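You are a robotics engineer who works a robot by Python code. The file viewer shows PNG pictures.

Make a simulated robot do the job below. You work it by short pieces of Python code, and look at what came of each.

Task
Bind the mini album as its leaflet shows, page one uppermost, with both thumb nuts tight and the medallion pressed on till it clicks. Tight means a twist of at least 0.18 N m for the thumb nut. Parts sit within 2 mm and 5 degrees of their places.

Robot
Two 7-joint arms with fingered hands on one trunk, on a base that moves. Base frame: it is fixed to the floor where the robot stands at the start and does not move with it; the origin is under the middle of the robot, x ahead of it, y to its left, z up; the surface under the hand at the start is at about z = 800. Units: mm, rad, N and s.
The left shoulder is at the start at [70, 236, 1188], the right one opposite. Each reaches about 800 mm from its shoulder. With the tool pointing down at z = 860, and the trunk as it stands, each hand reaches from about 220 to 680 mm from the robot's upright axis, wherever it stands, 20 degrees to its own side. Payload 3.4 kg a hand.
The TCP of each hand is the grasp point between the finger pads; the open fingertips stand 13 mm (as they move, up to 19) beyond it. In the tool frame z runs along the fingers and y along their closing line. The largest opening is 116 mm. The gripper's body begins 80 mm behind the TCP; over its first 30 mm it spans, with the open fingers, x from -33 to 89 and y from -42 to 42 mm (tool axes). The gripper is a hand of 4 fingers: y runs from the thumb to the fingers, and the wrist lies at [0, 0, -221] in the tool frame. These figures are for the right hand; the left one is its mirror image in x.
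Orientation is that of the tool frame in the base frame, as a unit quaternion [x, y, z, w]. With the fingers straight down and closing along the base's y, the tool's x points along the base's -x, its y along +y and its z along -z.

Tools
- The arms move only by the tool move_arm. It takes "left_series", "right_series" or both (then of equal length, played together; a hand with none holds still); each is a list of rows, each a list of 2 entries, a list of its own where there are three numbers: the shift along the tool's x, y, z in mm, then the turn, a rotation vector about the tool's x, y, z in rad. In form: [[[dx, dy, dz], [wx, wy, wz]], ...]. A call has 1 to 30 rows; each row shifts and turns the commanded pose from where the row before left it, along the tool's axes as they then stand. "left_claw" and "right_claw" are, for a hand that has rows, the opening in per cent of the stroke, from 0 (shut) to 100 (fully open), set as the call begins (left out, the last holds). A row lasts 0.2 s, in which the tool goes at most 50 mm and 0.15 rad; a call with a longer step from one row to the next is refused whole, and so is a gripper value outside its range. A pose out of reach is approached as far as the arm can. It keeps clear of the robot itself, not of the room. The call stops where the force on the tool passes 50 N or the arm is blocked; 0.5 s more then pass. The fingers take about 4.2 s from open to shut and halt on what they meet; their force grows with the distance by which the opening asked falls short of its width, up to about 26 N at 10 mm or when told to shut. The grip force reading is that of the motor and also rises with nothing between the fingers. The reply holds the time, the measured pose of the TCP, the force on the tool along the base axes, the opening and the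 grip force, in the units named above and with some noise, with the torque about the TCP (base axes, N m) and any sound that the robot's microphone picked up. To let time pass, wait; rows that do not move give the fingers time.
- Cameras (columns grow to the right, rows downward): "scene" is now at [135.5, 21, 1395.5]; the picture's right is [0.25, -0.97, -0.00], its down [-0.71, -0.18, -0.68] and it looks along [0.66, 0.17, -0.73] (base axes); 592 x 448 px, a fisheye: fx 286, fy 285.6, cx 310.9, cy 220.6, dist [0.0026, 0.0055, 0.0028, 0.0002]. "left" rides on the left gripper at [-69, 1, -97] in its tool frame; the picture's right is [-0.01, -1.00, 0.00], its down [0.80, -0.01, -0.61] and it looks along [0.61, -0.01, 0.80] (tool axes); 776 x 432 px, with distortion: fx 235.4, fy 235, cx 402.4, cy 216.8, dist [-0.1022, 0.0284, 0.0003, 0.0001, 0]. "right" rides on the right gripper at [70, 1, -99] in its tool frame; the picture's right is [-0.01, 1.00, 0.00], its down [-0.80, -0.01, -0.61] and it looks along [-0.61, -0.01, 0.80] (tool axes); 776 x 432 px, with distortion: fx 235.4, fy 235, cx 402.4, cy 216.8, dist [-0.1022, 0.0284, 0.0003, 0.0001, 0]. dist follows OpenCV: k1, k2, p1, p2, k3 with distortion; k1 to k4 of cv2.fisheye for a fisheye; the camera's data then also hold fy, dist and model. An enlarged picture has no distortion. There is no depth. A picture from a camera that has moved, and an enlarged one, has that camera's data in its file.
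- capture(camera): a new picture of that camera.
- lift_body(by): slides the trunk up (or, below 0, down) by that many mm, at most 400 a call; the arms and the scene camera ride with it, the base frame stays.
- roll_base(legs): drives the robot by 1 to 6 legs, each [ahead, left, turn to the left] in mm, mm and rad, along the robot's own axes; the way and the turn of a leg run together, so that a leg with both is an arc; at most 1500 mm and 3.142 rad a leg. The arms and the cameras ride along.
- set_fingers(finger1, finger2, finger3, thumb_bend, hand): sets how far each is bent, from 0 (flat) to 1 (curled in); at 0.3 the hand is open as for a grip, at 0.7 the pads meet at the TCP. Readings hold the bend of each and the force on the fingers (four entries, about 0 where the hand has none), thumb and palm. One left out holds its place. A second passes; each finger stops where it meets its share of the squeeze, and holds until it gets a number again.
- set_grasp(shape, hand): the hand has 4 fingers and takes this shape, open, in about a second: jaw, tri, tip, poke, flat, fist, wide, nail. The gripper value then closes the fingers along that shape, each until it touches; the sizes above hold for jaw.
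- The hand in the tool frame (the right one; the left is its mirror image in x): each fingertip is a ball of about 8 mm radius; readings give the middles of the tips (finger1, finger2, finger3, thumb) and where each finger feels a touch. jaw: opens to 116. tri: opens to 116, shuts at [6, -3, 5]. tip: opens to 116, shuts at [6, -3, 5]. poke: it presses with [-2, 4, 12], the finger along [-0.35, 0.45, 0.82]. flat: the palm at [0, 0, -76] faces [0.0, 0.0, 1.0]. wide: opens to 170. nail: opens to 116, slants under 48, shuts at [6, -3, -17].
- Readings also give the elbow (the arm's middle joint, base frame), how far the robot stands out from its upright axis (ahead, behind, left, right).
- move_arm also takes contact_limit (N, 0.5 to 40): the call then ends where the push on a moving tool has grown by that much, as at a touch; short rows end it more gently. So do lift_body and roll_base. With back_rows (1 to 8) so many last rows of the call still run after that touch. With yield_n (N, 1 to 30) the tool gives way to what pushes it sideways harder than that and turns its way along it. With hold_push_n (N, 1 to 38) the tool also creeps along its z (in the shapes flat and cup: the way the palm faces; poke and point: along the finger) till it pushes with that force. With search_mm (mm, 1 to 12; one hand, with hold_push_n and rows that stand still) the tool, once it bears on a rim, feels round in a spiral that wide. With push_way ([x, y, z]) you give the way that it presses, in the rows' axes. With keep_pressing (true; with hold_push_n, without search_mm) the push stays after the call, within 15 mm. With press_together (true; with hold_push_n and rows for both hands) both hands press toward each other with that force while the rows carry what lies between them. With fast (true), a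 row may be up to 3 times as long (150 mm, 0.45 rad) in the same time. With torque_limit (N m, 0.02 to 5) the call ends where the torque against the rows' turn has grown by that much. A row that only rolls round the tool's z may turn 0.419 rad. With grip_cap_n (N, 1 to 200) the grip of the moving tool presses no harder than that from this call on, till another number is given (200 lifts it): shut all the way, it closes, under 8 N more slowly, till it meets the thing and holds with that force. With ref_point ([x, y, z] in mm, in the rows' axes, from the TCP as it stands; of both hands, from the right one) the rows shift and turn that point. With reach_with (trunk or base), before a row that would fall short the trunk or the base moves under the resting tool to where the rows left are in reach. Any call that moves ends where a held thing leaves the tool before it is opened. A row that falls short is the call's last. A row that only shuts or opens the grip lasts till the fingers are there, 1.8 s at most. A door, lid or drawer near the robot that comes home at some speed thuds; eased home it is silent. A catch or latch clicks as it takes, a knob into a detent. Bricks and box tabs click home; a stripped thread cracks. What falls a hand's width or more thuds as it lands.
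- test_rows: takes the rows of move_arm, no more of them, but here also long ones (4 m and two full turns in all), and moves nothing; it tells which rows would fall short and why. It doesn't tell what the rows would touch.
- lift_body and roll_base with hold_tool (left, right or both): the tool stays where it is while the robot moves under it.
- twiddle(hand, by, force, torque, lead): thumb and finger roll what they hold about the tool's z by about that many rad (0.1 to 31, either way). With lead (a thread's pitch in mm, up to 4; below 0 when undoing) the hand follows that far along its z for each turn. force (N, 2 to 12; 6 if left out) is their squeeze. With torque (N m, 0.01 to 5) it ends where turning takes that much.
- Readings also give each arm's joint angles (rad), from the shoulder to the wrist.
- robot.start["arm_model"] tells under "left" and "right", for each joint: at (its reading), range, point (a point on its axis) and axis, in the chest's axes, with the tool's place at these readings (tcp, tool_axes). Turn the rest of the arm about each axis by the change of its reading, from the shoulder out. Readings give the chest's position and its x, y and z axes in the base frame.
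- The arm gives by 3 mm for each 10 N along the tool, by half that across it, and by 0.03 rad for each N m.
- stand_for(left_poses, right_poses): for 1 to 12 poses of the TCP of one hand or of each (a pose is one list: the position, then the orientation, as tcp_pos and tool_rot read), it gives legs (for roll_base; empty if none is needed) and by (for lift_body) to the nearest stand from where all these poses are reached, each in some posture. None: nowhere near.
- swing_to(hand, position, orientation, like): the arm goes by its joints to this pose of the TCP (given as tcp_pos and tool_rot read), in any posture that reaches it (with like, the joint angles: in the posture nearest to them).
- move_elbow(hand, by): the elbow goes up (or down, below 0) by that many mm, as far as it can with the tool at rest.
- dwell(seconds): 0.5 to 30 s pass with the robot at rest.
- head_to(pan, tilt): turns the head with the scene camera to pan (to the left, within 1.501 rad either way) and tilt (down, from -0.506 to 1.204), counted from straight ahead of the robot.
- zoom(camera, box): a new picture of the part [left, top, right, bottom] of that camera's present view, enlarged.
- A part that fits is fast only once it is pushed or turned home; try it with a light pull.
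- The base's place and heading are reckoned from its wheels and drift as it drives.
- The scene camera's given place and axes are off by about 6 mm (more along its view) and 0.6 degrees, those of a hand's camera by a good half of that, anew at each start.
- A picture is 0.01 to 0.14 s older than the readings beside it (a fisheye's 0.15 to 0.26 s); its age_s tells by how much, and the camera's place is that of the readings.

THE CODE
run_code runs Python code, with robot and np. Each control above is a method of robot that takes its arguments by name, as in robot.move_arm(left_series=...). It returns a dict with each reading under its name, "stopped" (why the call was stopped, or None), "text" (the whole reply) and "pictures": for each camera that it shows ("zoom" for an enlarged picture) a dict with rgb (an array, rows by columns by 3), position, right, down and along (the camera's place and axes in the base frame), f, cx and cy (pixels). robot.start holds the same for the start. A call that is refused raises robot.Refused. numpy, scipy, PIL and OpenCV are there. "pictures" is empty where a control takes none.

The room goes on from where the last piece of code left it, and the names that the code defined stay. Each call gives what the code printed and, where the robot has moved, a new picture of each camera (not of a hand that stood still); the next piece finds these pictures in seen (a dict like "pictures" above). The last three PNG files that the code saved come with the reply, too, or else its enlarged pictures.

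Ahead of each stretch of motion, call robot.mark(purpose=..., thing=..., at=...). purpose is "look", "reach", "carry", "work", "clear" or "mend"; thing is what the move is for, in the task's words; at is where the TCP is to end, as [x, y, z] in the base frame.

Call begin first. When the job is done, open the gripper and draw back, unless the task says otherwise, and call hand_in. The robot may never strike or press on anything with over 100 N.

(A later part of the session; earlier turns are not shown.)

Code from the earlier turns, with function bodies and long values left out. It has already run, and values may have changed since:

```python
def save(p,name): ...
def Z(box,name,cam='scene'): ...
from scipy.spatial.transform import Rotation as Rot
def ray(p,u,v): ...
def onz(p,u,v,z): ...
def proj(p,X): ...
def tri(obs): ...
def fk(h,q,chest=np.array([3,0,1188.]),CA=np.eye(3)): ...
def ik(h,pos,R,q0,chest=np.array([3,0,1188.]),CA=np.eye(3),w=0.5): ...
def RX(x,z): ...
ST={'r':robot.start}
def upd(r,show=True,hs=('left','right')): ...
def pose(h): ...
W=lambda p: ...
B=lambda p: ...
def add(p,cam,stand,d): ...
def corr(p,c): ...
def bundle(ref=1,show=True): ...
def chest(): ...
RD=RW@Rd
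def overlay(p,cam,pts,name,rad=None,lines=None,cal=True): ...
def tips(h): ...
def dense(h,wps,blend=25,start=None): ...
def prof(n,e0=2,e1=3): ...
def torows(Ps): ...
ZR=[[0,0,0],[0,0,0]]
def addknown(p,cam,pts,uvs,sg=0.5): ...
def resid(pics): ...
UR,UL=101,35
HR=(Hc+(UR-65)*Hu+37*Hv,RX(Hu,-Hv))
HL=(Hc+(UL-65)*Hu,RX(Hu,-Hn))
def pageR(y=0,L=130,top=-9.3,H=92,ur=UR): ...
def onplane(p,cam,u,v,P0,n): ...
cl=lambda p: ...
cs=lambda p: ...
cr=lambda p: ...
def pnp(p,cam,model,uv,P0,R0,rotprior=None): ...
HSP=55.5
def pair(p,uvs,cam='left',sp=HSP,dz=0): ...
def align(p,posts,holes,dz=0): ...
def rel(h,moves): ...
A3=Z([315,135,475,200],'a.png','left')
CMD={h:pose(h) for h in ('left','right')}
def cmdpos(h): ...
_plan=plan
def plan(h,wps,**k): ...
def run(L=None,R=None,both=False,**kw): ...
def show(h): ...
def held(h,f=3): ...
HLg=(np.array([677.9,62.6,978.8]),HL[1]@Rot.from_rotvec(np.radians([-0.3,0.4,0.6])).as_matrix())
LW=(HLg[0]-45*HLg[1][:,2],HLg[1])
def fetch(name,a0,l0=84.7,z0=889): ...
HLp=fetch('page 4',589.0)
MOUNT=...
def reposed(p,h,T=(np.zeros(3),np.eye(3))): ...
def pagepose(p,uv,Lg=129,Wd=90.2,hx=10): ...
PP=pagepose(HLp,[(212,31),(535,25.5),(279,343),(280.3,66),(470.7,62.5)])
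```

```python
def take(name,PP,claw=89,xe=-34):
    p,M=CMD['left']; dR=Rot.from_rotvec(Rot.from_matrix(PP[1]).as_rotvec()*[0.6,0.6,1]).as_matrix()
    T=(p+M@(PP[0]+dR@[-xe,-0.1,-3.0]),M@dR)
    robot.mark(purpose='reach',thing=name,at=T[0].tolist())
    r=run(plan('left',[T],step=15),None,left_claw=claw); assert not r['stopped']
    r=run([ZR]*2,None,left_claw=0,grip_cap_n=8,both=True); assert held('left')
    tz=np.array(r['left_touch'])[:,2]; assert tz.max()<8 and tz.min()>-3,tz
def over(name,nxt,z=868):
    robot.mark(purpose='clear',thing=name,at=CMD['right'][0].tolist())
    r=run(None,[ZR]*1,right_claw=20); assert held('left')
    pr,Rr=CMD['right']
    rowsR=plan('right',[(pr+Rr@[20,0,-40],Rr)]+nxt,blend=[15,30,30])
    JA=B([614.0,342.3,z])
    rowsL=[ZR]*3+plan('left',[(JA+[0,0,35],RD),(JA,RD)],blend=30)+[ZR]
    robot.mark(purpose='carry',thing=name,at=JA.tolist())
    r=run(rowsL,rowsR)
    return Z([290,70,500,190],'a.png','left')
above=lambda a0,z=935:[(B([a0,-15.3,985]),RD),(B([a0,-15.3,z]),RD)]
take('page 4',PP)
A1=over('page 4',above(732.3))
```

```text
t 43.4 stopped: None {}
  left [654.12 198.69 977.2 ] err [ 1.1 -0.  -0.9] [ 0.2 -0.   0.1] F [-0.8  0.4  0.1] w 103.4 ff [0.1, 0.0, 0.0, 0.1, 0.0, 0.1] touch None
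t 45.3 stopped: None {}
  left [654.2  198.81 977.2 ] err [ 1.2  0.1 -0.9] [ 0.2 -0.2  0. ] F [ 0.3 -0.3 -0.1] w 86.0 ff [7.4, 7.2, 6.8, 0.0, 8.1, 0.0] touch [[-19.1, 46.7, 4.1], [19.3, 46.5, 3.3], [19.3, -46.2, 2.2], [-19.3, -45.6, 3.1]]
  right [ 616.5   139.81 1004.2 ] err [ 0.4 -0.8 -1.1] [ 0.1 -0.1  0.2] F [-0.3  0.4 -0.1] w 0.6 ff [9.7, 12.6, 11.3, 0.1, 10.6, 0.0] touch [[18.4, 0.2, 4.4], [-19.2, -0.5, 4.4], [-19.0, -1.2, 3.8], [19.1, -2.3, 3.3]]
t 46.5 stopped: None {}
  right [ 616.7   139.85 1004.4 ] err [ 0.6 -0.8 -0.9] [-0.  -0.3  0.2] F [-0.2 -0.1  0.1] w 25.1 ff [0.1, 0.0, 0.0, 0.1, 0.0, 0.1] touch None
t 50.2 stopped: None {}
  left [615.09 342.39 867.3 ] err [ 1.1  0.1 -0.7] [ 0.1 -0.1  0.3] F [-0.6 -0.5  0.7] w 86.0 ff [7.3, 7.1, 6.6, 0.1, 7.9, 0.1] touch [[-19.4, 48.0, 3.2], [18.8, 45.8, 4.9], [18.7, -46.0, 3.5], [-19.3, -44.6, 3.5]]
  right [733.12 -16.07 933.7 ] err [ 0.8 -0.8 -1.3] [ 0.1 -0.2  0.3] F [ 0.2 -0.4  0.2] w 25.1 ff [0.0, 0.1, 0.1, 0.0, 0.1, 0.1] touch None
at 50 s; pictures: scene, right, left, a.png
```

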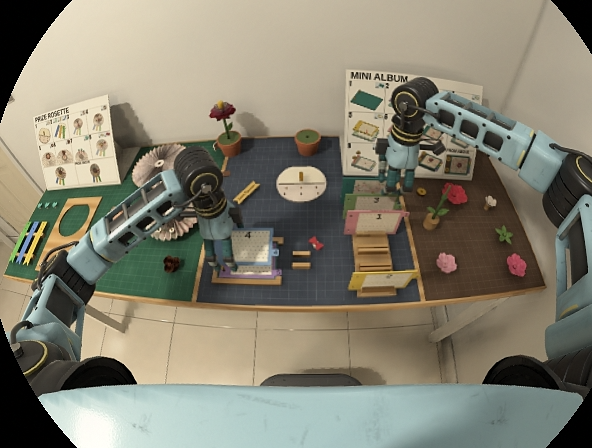

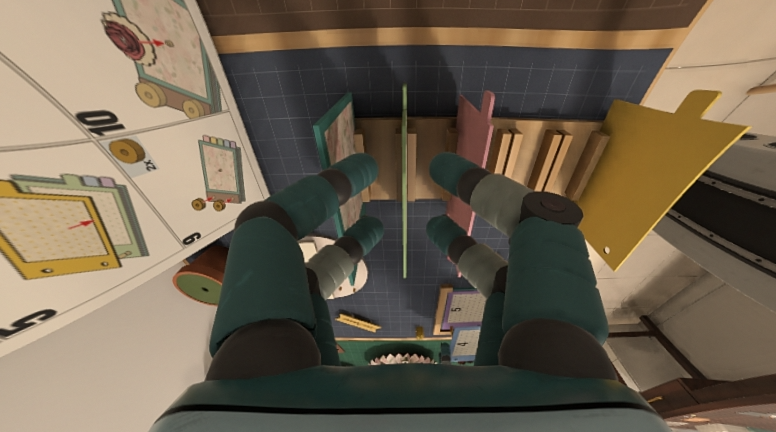

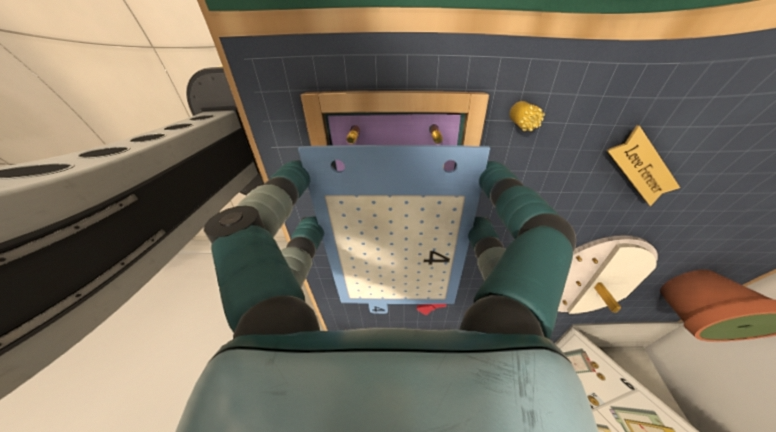

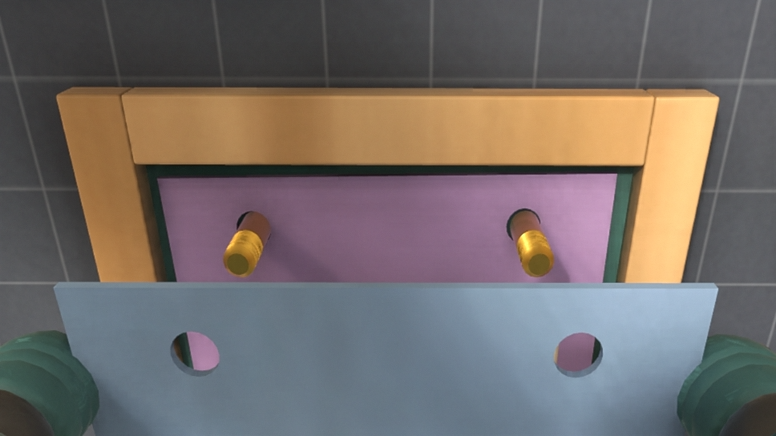

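```python
def align(p,posts,holes,dz=0):
    p=reposed(p,'left',(CMD['left'][0],pose('left')[1])); P1,P2=pair(p,posts); H1,H2=pair(p,holes,dz=dz); pl,Rl=CMD['left']
    ang=lambda A,C: np.arctan2((C-A)[1],(C-A)[0])
    da=ang(P1,P2)-ang(H1,H2); Rz=Rot.from_euler('z',da).as_matrix(); Pm,Hm=(P1+P2)/2,(H1+H2)/2
    print('posts',W(P1),W(P2),'holes in tool',Rl.T@(Hm-pl),'shift',W(Pm-Hm),'turn',np.degrees(da))
    return Pm+Rz@(pl-Hm),Rz@Rl
def lower1(name,Tt,gap=3.8):
    robot.mark(purpose='carry',thing=name,at=[Tt[0][0],Tt[0][1],823])
    r=run(plan('left',[(Tt[0]+[0,0,gap],Tt[1])],step=12),None)
    return Z([315,135,475,200],'a.png','left')
Tt=align(A1,[(237.5,264.7),(539,265)],[(195,354),(578.7,355)],dz=0.4)
A3=lower1('page 4',Tt)
```

```text
posts [585.13 367.08 826.29] [640.63 367.08 826.29] holes in tool [-25.01   0.44   2.66] shift [ -0.68  -0.23 -39.05] turn -0.060308617217919004
t 51.7 stopped: None {}
  left [616.22 342.83 832.2 ] err [ 2.9  0.8 -0.6] [-0.1 -0.1  0.2] F [0.2 0.5 0.6] w 86.0 ff [7.4, 7.2, 6.7, 0.1, 7.9, 0.0] touch [[-18.4, 47.5, 2.9], [19.0, 46.1, 4.2], [19.4, -46.4, 3.3], [-18.6, -45.2, 3.1]]
at 52 s; pictures: scene, left, a.png
```

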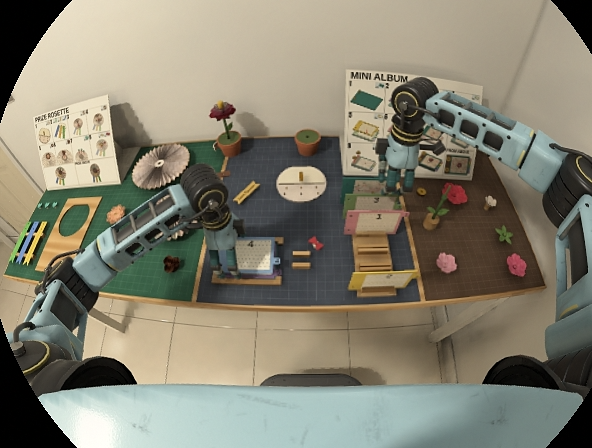

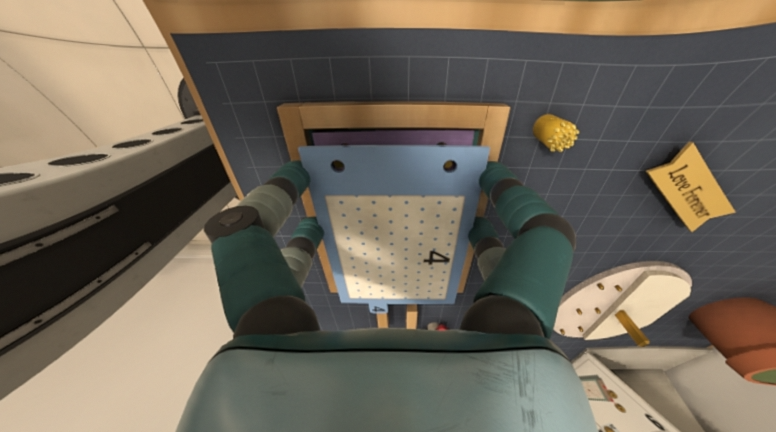

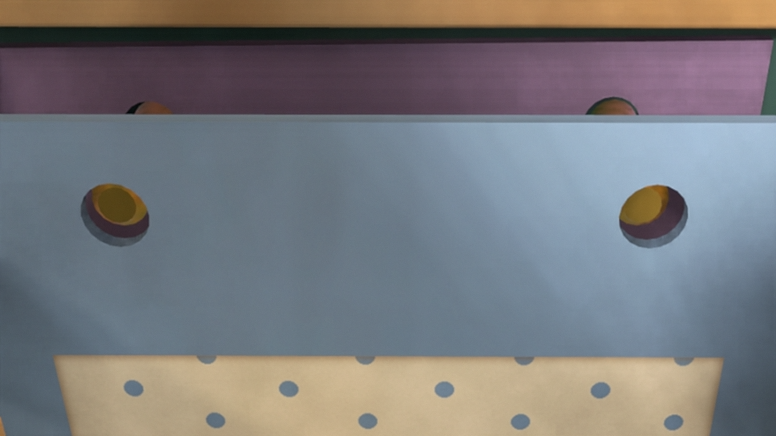

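```python
def lower2(Tt,z=823,gain=0.7,lim=3):
    p,M=CMD['left']; d=(Tt[0]-p)*gain; d[2]=-0.8; n=int(np.ceil((p[2]-0.8-z)/2.2))
    rows=[[(M.T@d).tolist(),(gain*Rot.from_matrix(M.T@Tt[1]).as_rotvec()).tolist()]]+[[(M.T@[0,0,-(p[2]-0.8-z)/n]).tolist(),[0,0,0]]]*n
    r=run(rows,None,contact_limit=lim)
    return Z([315,135,475,200],'a.png','left')
Tt=align(A3,[(116,206),(641.5,206)],[(115.3,215),(653.3,216)],dz=0.4)
A4=lower2(Tt)
```

```text
posts [584.4  366.63 826.86] [639.9  366.73 826.86] holes in tool [-25.     0.53   2.72] shift [-0.64 -0.38 -3.17] turn -0.07521294177109772
t 53.3 stopped: None {}
  left [613.89 343.27 823.  ] err [1.1 1.5 0. ] [-0.1 -0.1  0.2] F [ 0.3  0.7 -0.3] w 86.0 ff [7.5, 7.3, 6.7, 0.0, 7.9, 0.0] touch [[-19.4, 47.4, 2.4], [19.4, 46.3, 4.4], [19.5, -45.8, 3.4], [-19.2, -44.8, 2.9]]
at 53 s; pictures: scene, left, a.png
```

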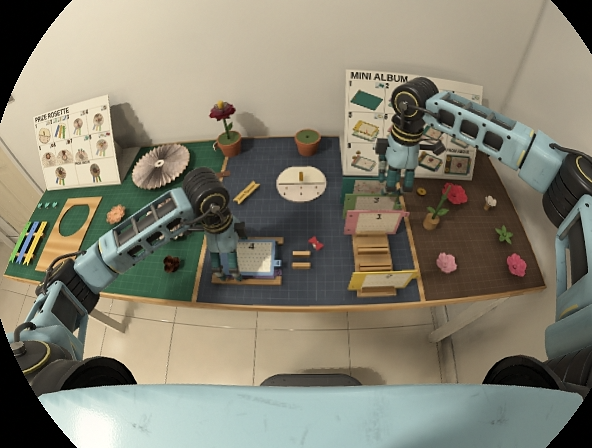

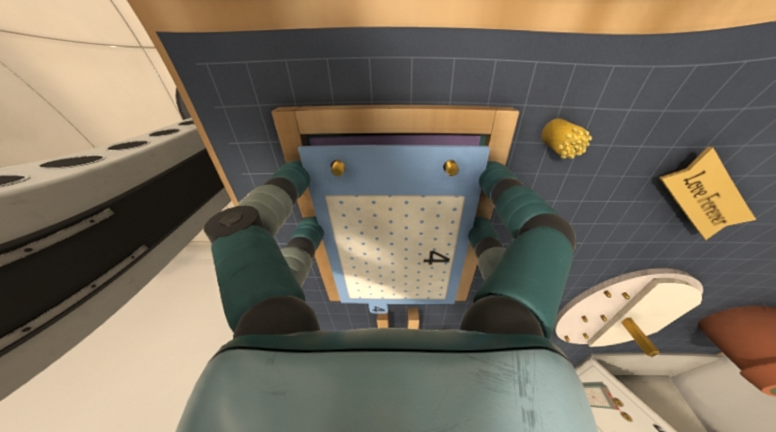

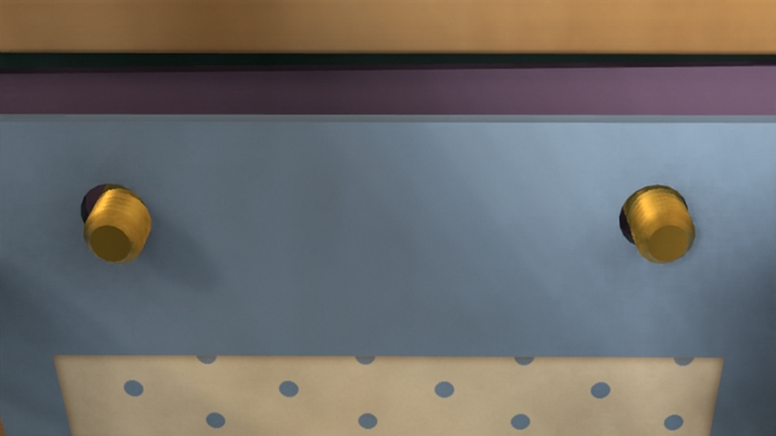

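```python
def letgo(name,claw=92):
    robot.mark(purpose='clear',thing=name,at=CMD['left'][0].tolist())
    r=run([ZR],None,left_claw=claw)
    return Z([270,95,530,320],'b.png','left')
A5=letgo('page 4')
```

```text
t 54.2 stopped: None {}
  left [613.89 343.27 823.  ] err [1.1 1.5 0. ] [-0.1 -0.1  0.2] F [-0.2  0.1  0.1] w 106.4 ff [0.1, 0.0, 0.1, 0.0, 0.1, 0.0] touch None
at 54 s; pictures: scene, left, b.png
```

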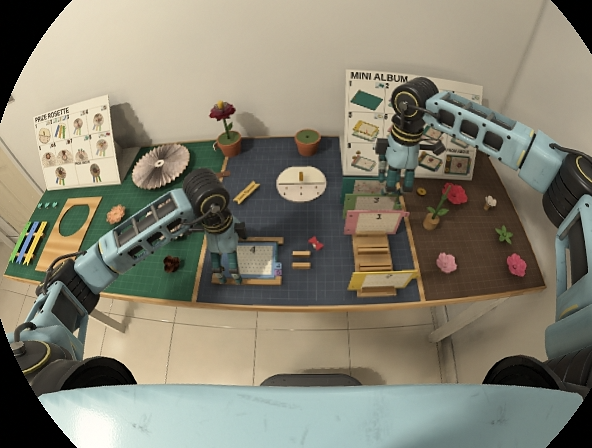

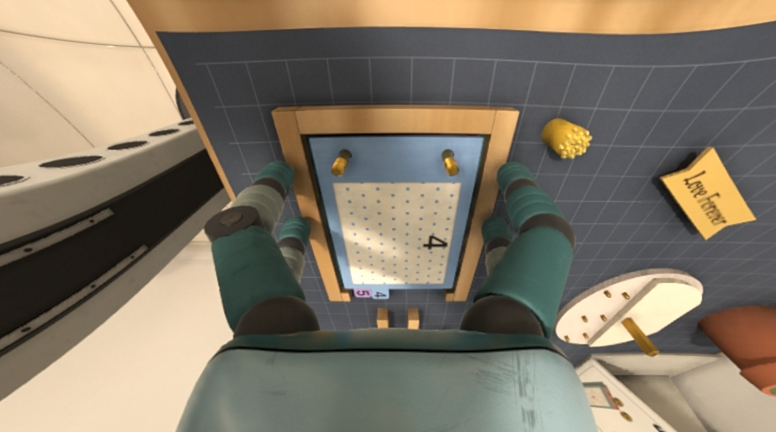

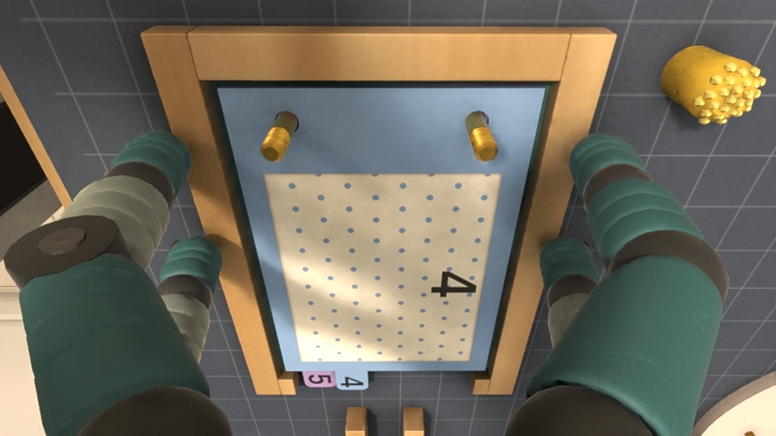

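```python
LW=(LW[0]+LW[1]@[-1.2,1.0,0],LW[1]@Rot.from_rotvec(np.radians([-0.4,-0.3,-0.5])).as_matrix())
def fetch(name,a0,l0=84.7,z0=889,rc=None):
    g=B([a0,l0-UR+1,z0]); robot.mark(purpose='reach',thing=name,at=g.tolist())
    p,M=CMD['left']
    r=run(plan('left',[(p+[0,0,50],M),LW],blend=30),plan('right',[(g,RD)],step=12),left_claw=100,**({'right_claw':rc} if rc else {}))
    assert not r['stopped']
    r=run(None,[ZR]*1,right_claw=0,grip_cap_n=12); assert held('right')
    robot.mark(purpose='carry',thing=name,at=HR[0].tolist())
    r=run(None,plan('right',[(g+[0,0,115+(z0-889)],RD),HR],blend=20,e0=3)); assert held('right')
    return Z([270,110,530,300],'a.png','left')
HLp=fetch('page 3',732.0,rc=14)
```

```text
t 57.4 stopped: None {}
  left [ 630.56  225.74 1002.9 ] err [ 1.5 -0.3 -1.1] [-0.4 -0.2  0.1] F [ 0.1 -0.8  0.7] w 114.7 ff [0.1, 0.0, 0.1, 0.0, 0.1, 0.0] touch None
  right [731.63 -17.29 889.7 ] err [-0.4 -2.   0.7] [ 0.1 -0.2  0.3] F [-0.6  0.4 -0.6] w 15.6 ff [0.0, 0.0, 0.1, 0.1, 0.0, 0.0] touch None
t 58.6 stopped: None {}
  right [731.63 -17.29 889.5 ] err [-0.4 -2.   0.5] [ 0.1 -0.2  0.3] F [-0.2 -0.1  0.2] w 0.0 ff [9.5, 10.3, 9.2, 0.1, 10.3, 0.0] touch [[18.6, 1.8, 4.4], [-18.4, 1.6, 4.4], [-18.7, -1.6, 3.5], [19.8, -1.3, 4.1]]
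t 62.1 stopped: None {}
  right [ 616.66  140.05 1005.  ] err [ 0.6 -0.6 -0.3] [-0.1 -0.1  0.2] F [ 0.5  0.2 -0.5] w 0.0 ff [11.0, 10.5, 10.4, 0.1, 11.0, 0.1] touch [[18.8, 1.2, 4.1], [-19.2, 1.4, 4.1], [-19.7, -0.7, 4.3], [19.8, -0.4, 4.0]]
at 62 s; pictures: scene, right, left, a.png
```

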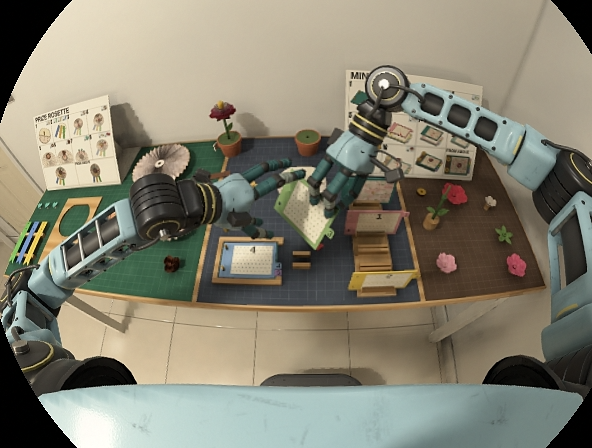

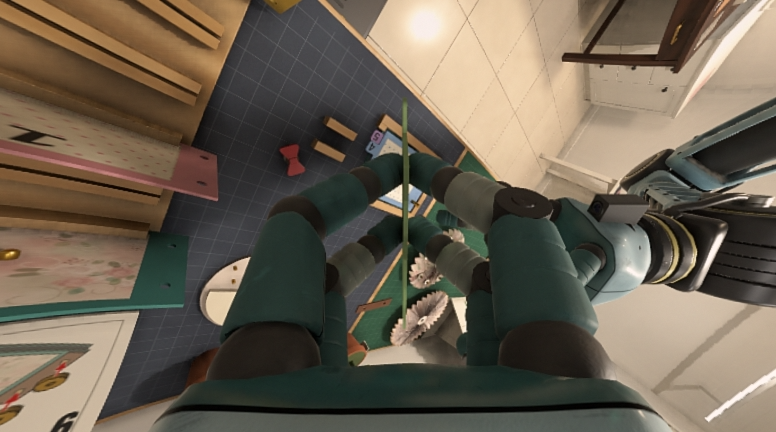

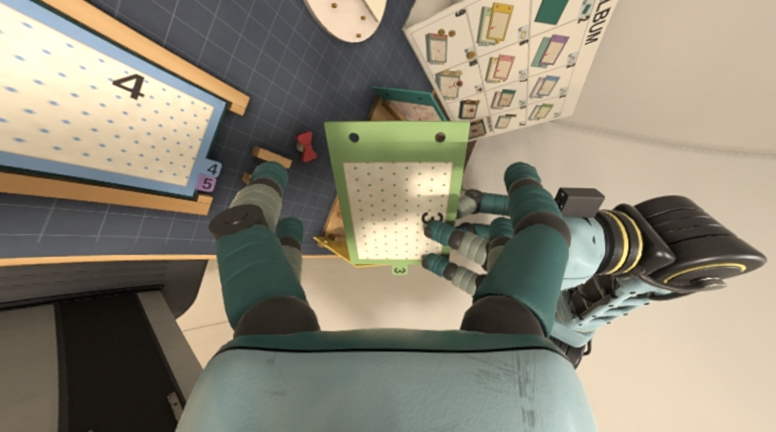

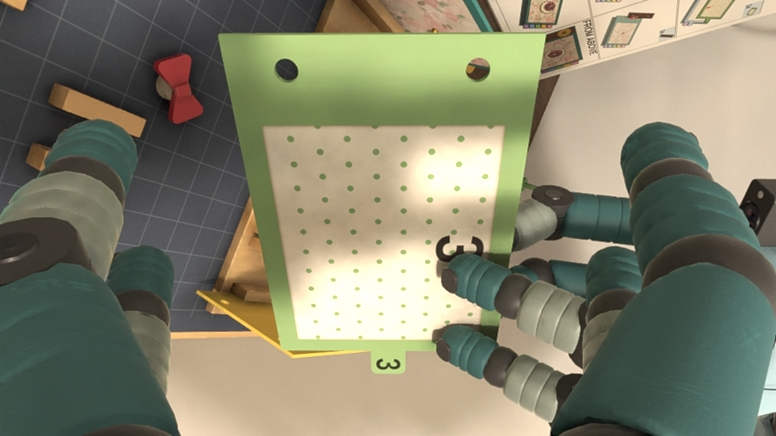

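```python
PP=pagepose(HLp,[(218.5,34),(545.5,33.5),(281,350),(287,70),(478.5,69.3)])
assert abs(PP[0][2]-46)<4
take('page 3',PP)
A1=over('page 3',above(536.8))
```

```text
[-35.6   -0.42  44.86] [-0.24 -0.01 -0.42] [ 0.4  -0.09 -0.28 -0.31 -0.07 -0.06 -0.6   0.13  0.52  0.34 -0.14 -0.01
 -0.25]
t 63.7 stopped: None {}
  left [654.19 199.83 979.6 ] err [ 1.9 -0.8 -0.6] [-0.3 -0.1  0.5] F [ 0.3 -0.9  0. ] w 103.6 ff [0.1, 0.0, 0.2, 0.0, 0.1, 0.0] touch None
t 65.2 stopped: None {}
  left [654.23 199.63 979.3 ] err [ 1.9 -1.  -0.9] [-0.2 -0.2  0.5] F [ 0.1 -0.2 -0. ] w 87.4 ff [7.4, 7.1, 6.1, 0.0, 8.1, 0.1] touch [[-19.5, 47.4, 4.7], [18.3, 46.7, 3.9], [19.2, -44.5, 4.2], [-17.9, -45.4, 5.9]]
  right [ 616.72  139.75 1005.  ] err [ 0.7 -0.9 -0.3] [-0.1 -0.   0.1] F [-0.1 -0.1  0. ] w 0.0 ff [10.9, 10.5, 10.7, 0.1, 11.2, 0.0] touch [[19.2, 0.5, 4.1], [-19.0, 1.3, 4.2], [-19.1, -1.1, 3.7], [19.2, -1.3, 3.8]]
t 66.4 stopped: None {}
  right [ 616.72  139.75 1004.9 ] err [ 0.7 -0.9 -0.4] [-0.1 -0.1  0.2] F [ 0.1 -0.2  0.5] w 24.2 ff [0.0, 0.1, 0.1, 0.1, 0.0, 0.0] touch None
t 70.1 stopped: None {}
  left [615.75 343.14 866.4 ] err [ 1.8  0.8 -1.6] [-0.  -0.5  0.4] F [-0.5 -0.1  0.2] w 87.5 ff [7.6, 6.8, 6.1, 0.1, 8.3, 0.0] touch [[-18.5, 46.9, 5.1], [19.8, 45.6, 4.6], [19.5, -46.3, 3.8], [-18.0, -44.5, 5.1]]
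  right [536.57 -16.56 935.3 ] err [-0.2 -1.3  0.3] [ 0.3 -0.2  0.3] F [ 0.5 -0.1 -0.4] w 24.3 ff [0.0, 0.0, 0.0, 0.0, 0.0, 0.0] touch None
at 70 s; pictures: scene, right, left, a.png
```

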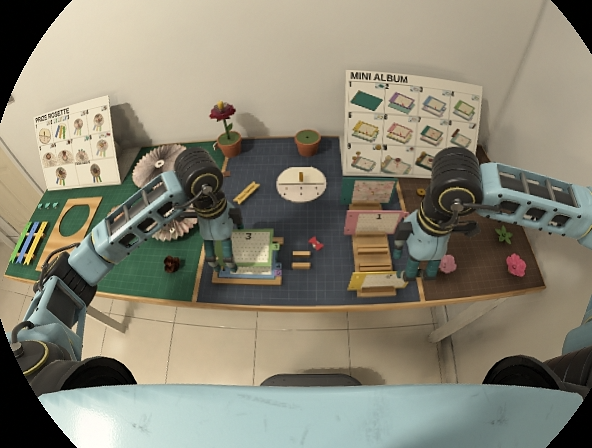

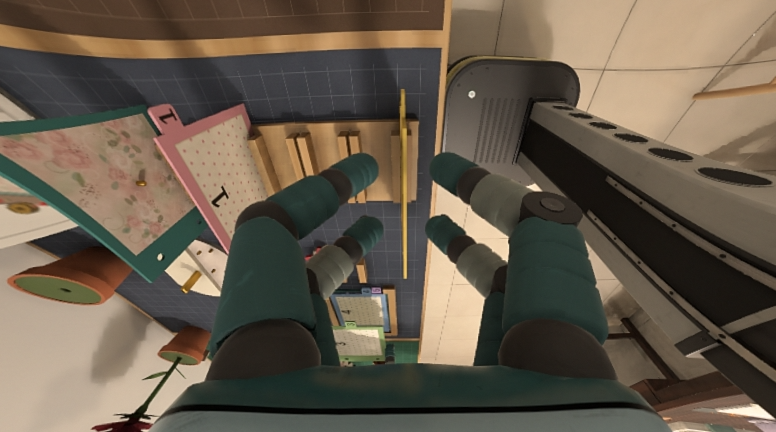

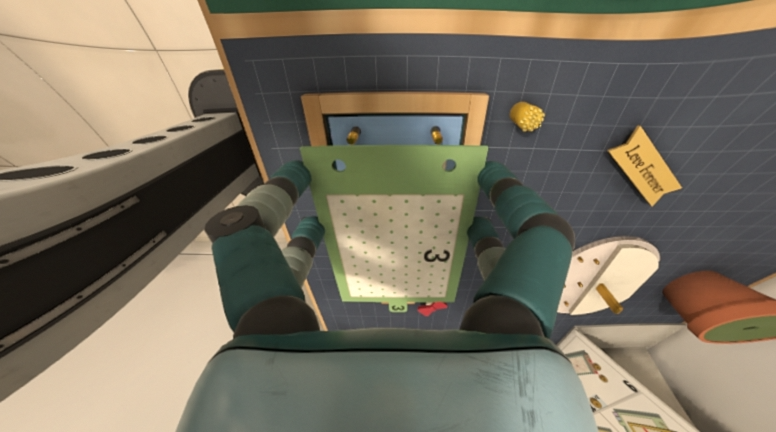

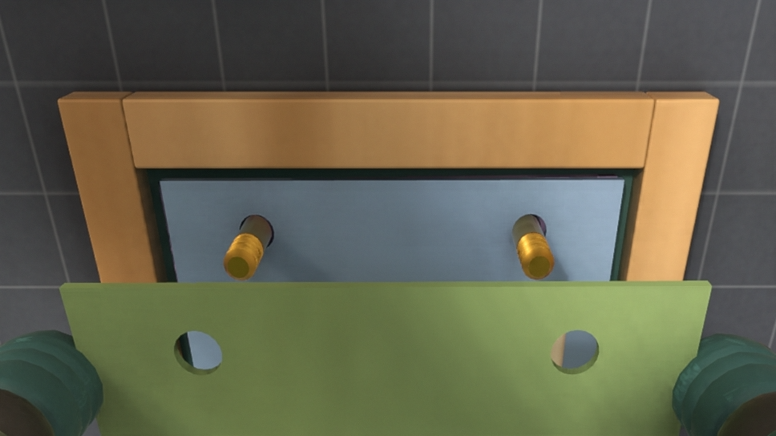

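```python
Tt=align(A1,[(238,267.7),(539.3,267.5)],[(198.5,353),(575,352.3)])
A3=lower1('page 3',Tt)
```

```text
posts [585.13 366.91 826.68] [640.63 366.96 826.68] holes in tool [-24.32   0.48   4.71] shift [ -0.64   0.32 -36.61] turn -0.06478188807980709
t 71.4 stopped: None {}
  left [614.97 343.49 835.4 ] err [1.6 0.9 0.2] [-0.  -0.5  0.3] F [-0.2 -0.1 -0.6] w 87.5 ff [7.6, 6.9, 6.1, 0.0, 8.3, 0.1] touch [[-19.0, 46.7, 5.2], [18.7, 46.1, 4.0], [19.1, -46.0, 4.3], [-18.5, -45.2, 4.6]]
at 71 s; pictures: scene, left, a.png
```

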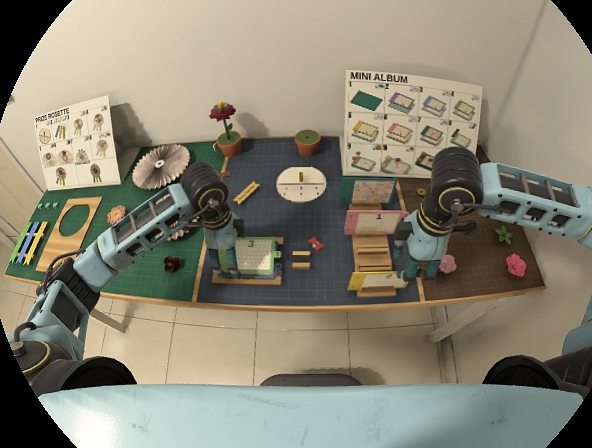

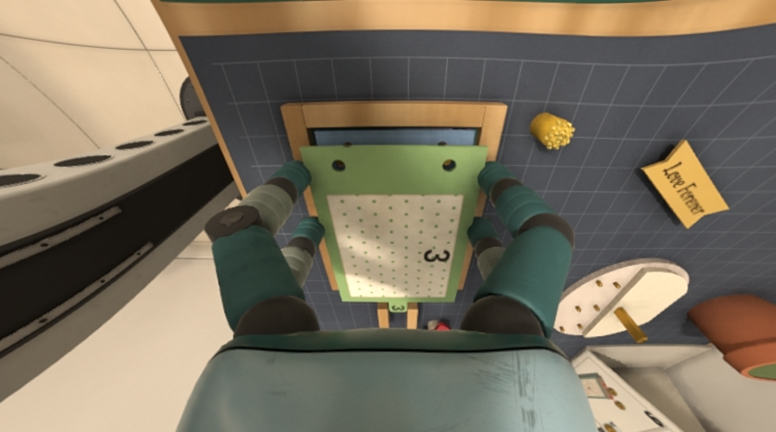

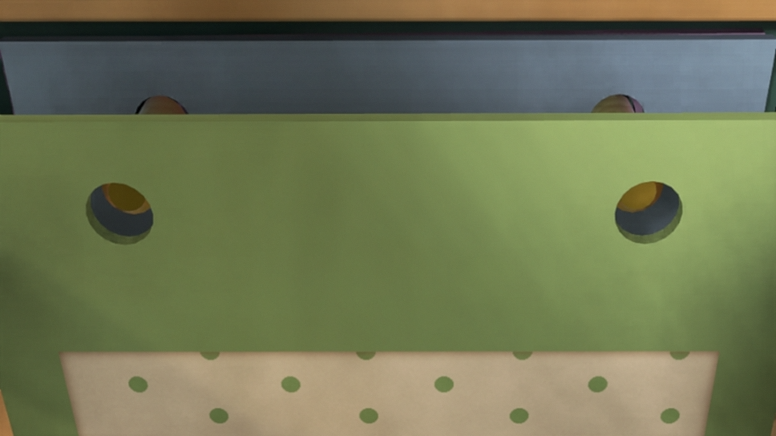

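```python
Tt=align(A3,[(127.5,193),(637.5,193)],[(119.8,213.3),(648.7,212.5)])
A4=lower2(Tt)
```

```text
posts [584.76 366.93 825.28] [640.26 366.93 825.28] holes in tool [-24.39   0.52   4.57] shift [-0.33 -0.08 -5.34] turn -0.09085054652359244
t 73.2 stopped: None {}
  left [614.2  342.72 823.8 ] err [1.1 0.2 0.8] [-0.  -0.5  0.2] F [-0.6 -0.2 -0.4] w 87.5 ff [7.7, 6.8, 6.0, 0.1, 8.4, 0.1] touch [[-19.4, 47.3, 4.3], [18.0, 46.1, 3.5], [19.6, -46.1, 4.2], [-17.5, -45.9, 5.7]]
at 73 s; pictures: scene, left, a.png
```

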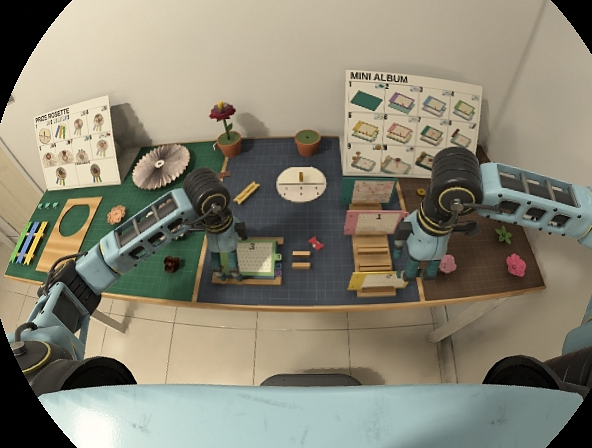

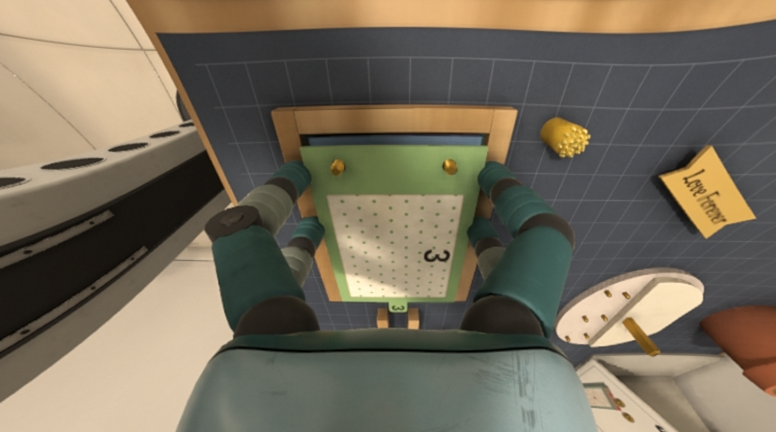

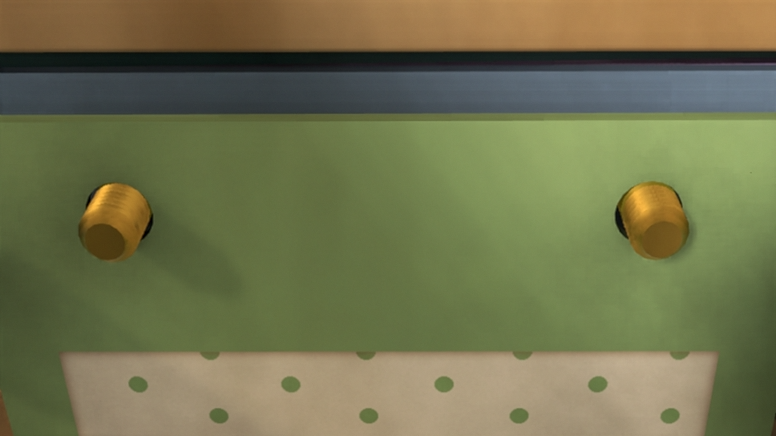

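```python
A5=letgo('page 3')
HLp=fetch('page 2',536.9,rc=14)
```

```text
t 74.1 stopped: None {}
  left [614.28 342.84 823.9 ] err [1.2 0.3 0.9] [ 0.  -0.4  0.2] F [ 0.  -0.1  0.1] w 107.1 ff [0.0, 0.0, 0.0, 0.1, 0.0, 0.0] touch None
t 77.2 stopped: None {}
  left [ 630.26  225.68 1003.5 ] err [ 1.2 -0.4 -0.5] [-0.5 -0.2  0.2] F [-0.5  0.2  0.2] w 115.3 ff [0.1, 0.0, 0.1, 0.0, 0.0, 0.1] touch None
  right [536.7  -14.19 889.4 ] err [-0.2  1.1  0.4] [ 0.3 -0.2  0.3] F [-0.8 -0.1 -0.7] w 15.1 ff [0.0, 0.0, 0.0, 0.0, 0.0, 0.0] touch None
t 78.4 stopped: None {}
  right [536.8  -14.17 889.4 ] err [-0.1  1.1  0.4] [ 0.3 -0.2  0.3] F [ 0.2 -0.1  0.2] w 0.0 ff [9.7, 9.7, 9.3, 0.0, 9.9, 0.0] touch [[19.4, 1.3, 4.1], [-19.6, 1.3, 3.7], [-18.9, -1.1, 3.5], [19.2, -0.9, 3.7]]
t 81.8 stopped: None {}
  right [ 617.8   138.95 1003.7 ] err [ 1.7 -1.7 -1.6] [-0.1 -0.4  0.2] F [-0.2 -0.   0.4] w 0.0 ff [10.5, 10.4, 10.5, 0.0, 10.6, 0.1] touch [[19.0, 0.9, 4.3], [-19.6, 1.0, 4.0], [-19.3, -1.5, 4.0], [19.1, -1.1, 4.3]]
at 82 s; pictures: scene, right, left, b.png, a.png
```

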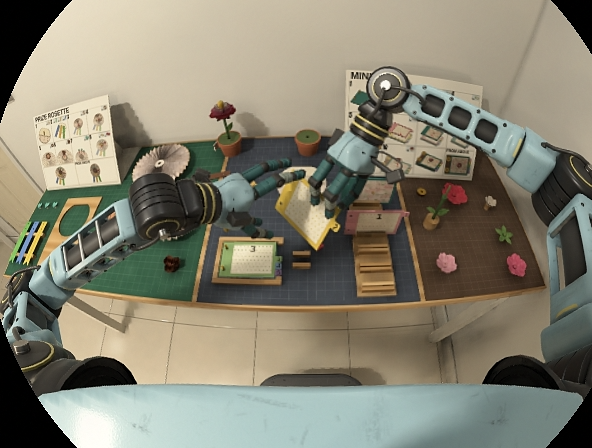

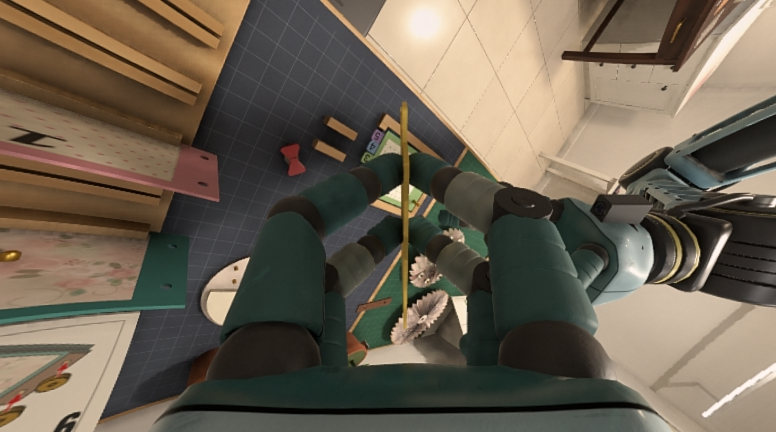

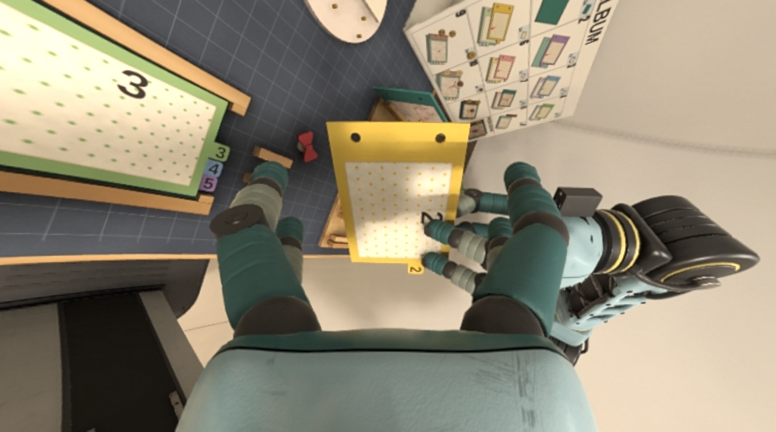

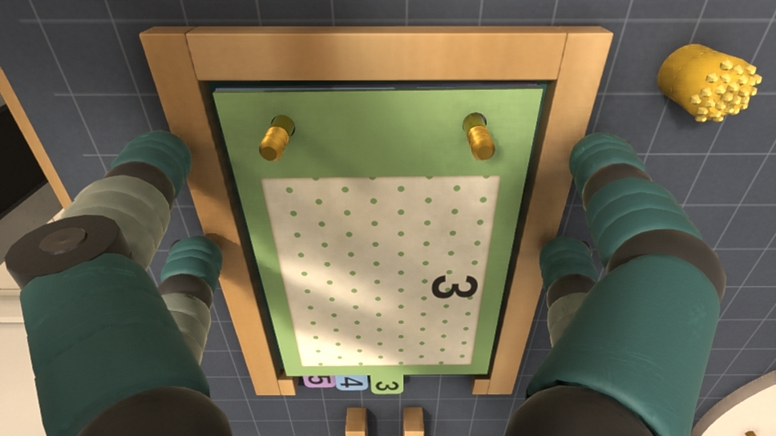

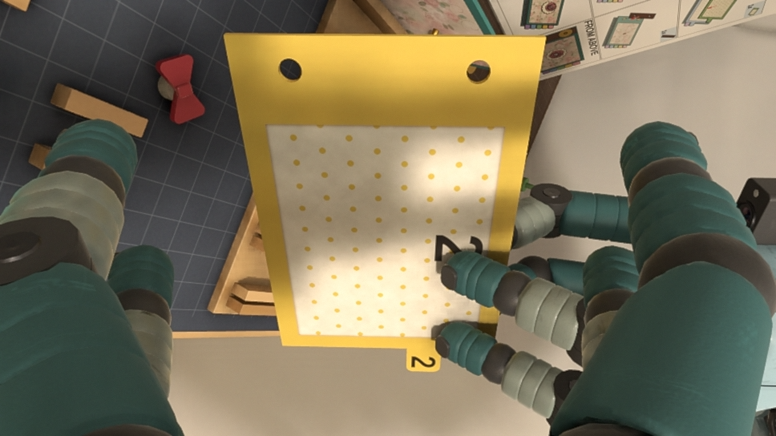

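```python
q=reposed(A5,'left',(B([613.1,342.5,823.5]),RD)); print('page3 holes z',pair(q,[(282.5,126.5),(474.5,123.5)])[0][2],'corners',pair(q,[(214.5,92),(543.5,87.5)],sp=90.2)[0][2],pair(q,[(283.5,376),(489,373)],sp=90.2)[0][2])
PP=pagepose(HLp,[(223.5,33.5),(546,36),(282.5,345.5),(290.3,69.7),(479,71.3)])
assert abs(PP[0][2]-46)<4
take('page 2',PP)
A1=over('page 2',above(684.6))
```

```text
page3 holes z 808.4081948123021 corners 808.7123797736176 812.6600957850544
[-34.8   -0.98  46.72] [ 0.75 -0.21 -0.17] [ 0.33  0.11 -0.41 -0.11 -0.19 -0.06 -0.54  0.1   0.75 -0.07  0.43 -0.12
 -0.1 ]
t 83.4 stopped: None {}
  left [652.61 197.57 979.1 ] err [-0.2 -1.2 -0.3] [-0.4  0.   0.5] F [0.1 0.2 0.3] w 105.3 ff [0.0, 0.1, 0.0, 0.0, 0.0, 0.0] touch None
t 85.0 stopped: None {}
  left [652.99 197.75 979.5 ] err [ 0.1 -1.   0.1] [-0.4  0.   0.5] F [-0.   0.1 -0.1] w 89.0 ff [7.1, 7.3, 6.4, 0.0, 7.3, 0.0] touch [[-18.3, 46.9, 4.1], [18.9, 47.2, 5.0], [19.6, -45.2, 4.3], [-19.0, -44.7, 4.1]]
  right [ 616.84  138.65 1004.6 ] err [ 0.8 -1.9 -0.7] [-0.1 -0.3  0.1] F [-0.1  0.   0.1] w 0.0 ff [10.4, 11.1, 10.3, 0.0, 10.8, 0.1] touch [[18.8, 1.0, 3.2], [-19.2, 1.7, 4.1], [-19.4, -0.8, 4.6], [18.5, -1.1, 4.0]]
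t 86.2 stopped: None {}
  right [ 616.84  138.65 1004.4 ] err [ 0.8 -1.9 -0.9] [-0.1 -0.3  0.1] F [ 0.1 -0.2  0.4] w 24.7 ff [0.0, 0.0, 0.1, 0.0, 0.0, 0.0] touch None
t 89.9 stopped: None {}
  left [616.34 342.75 867.9 ] err [ 2.3  0.5 -0.1] [-0.3 -0.1  0.1] F [-0.4  0.7 -1.1] w 89.0 ff [7.1, 7.2, 6.8, 0.0, 7.3, 0.0] touch [[-18.6, 47.3, 5.2], [18.8, 46.9, 4.4], [18.9, -45.5, 3.6], [-19.4, -45.2, 4.5]]
  right [685.94 -16.89 935.3 ] err [ 1.3 -1.6  0.3] [0.  0.  0.2] F [-0.9 -1.2  0.3] w 24.7 ff [0.0, 0.1, 0.0, 0.0, 0.0, 0.1] touch None
at 90 s; pictures: scene, right, left, a.png
```

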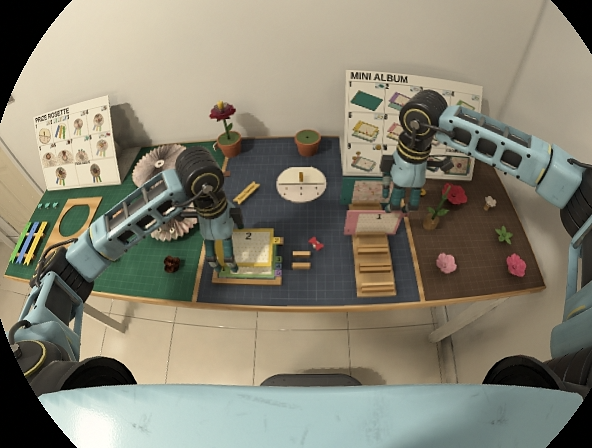

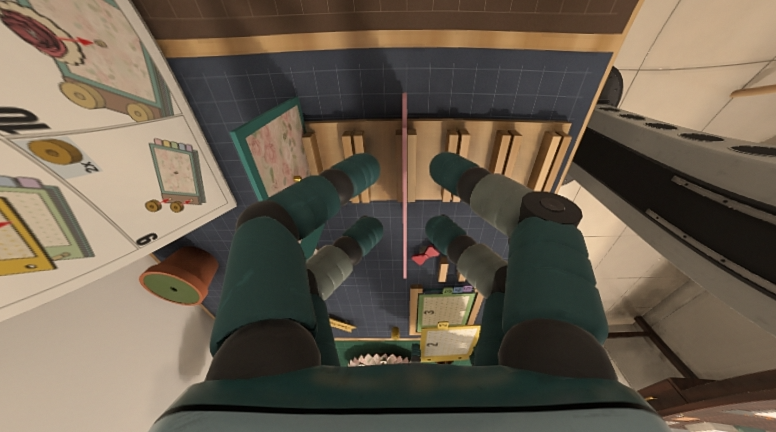

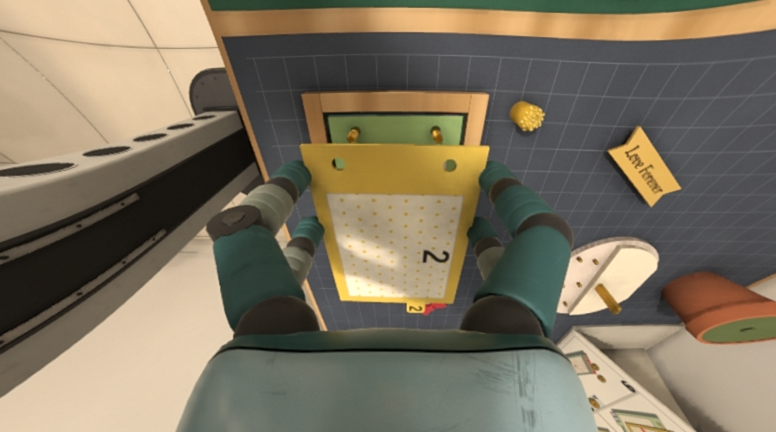

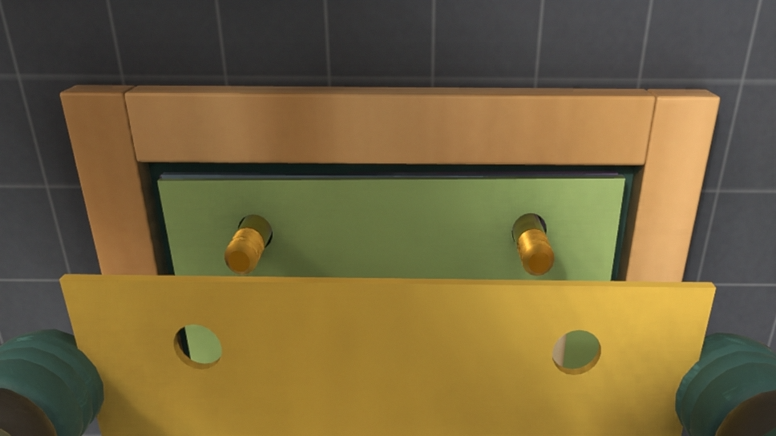

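```python
Tt=align(A1,[(239,261.5),(539.3,262.7)],[(198,346.7),(577,352.5)],dz=0.4)
A3=lower1('page 2',Tt)
```

```text
posts [584.87 367.26 825.46] [640.37 367.39 825.46] holes in tool [-24.98   0.49   4.38] shift [ -0.89   0.04 -38.16] turn 0.5004364780460316
t 91.4 stopped: None {}
  left [614.6  341.78 833.2 ] err [ 1.3 -0.6 -0.4] [ 0.  -0.6  0. ] F [-0.   0.5  0.9] w 89.0 ff [7.1, 7.1, 6.8, 0.0, 7.3, 0.0] touch [[-18.4, 46.5, 4.4], [19.1, 46.2, 5.0], [18.3, -45.3, 3.5], [-18.6, -44.9, 3.5]]
at 91 s; pictures: scene, left, a.png
```

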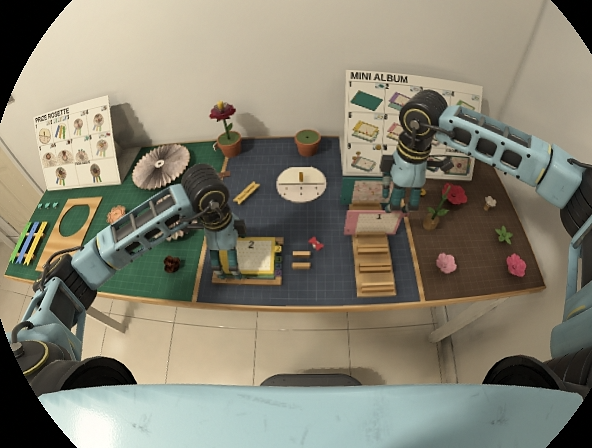

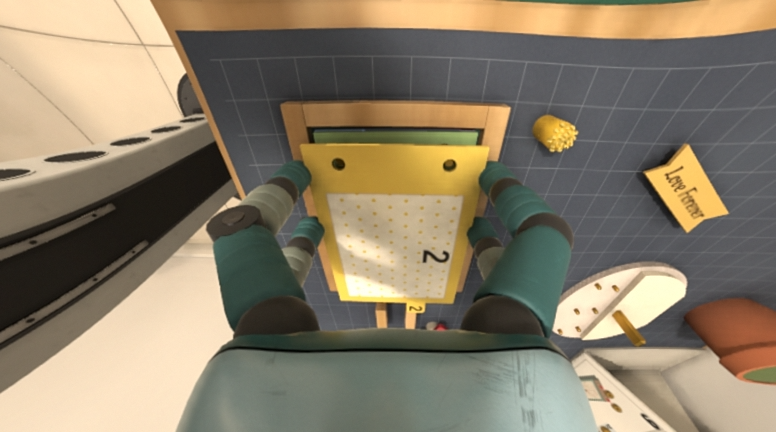

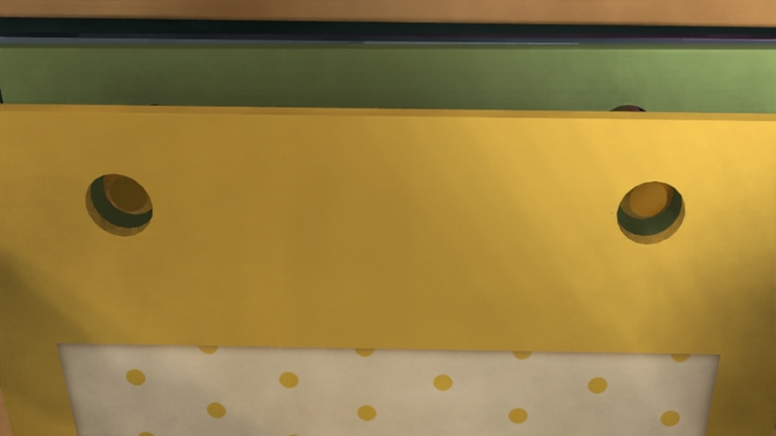

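```python
Tt=align(A3,[(128.5,194.5),(647.5,200)],[(119,205),(651,212.5)],dz=0.4)
A4=lower2(Tt)
```

```text
posts [585.12 367.08 826.  ] [640.62 367.21 826.  ] holes in tool [-25.03   0.5    4.16] shift [ 0.27 -0.22 -3.48] turn 0.03719600100745132
t 93.0 stopped: None {}
  left [614.97 342.98 823.2 ] err [1.4 0.8 0.2] [ 0.  -0.6  0.1] F [-1.1  0.8  0. ] w 89.0 ff [7.1, 7.1, 6.8, 0.0, 7.4, 0.0] touch [[-19.1, 46.8, 5.1], [18.9, 46.7, 5.2], [19.2, -44.9, 4.1], [-18.9, -45.3, 4.5]]
at 93 s; pictures: scene, left, a.png
```

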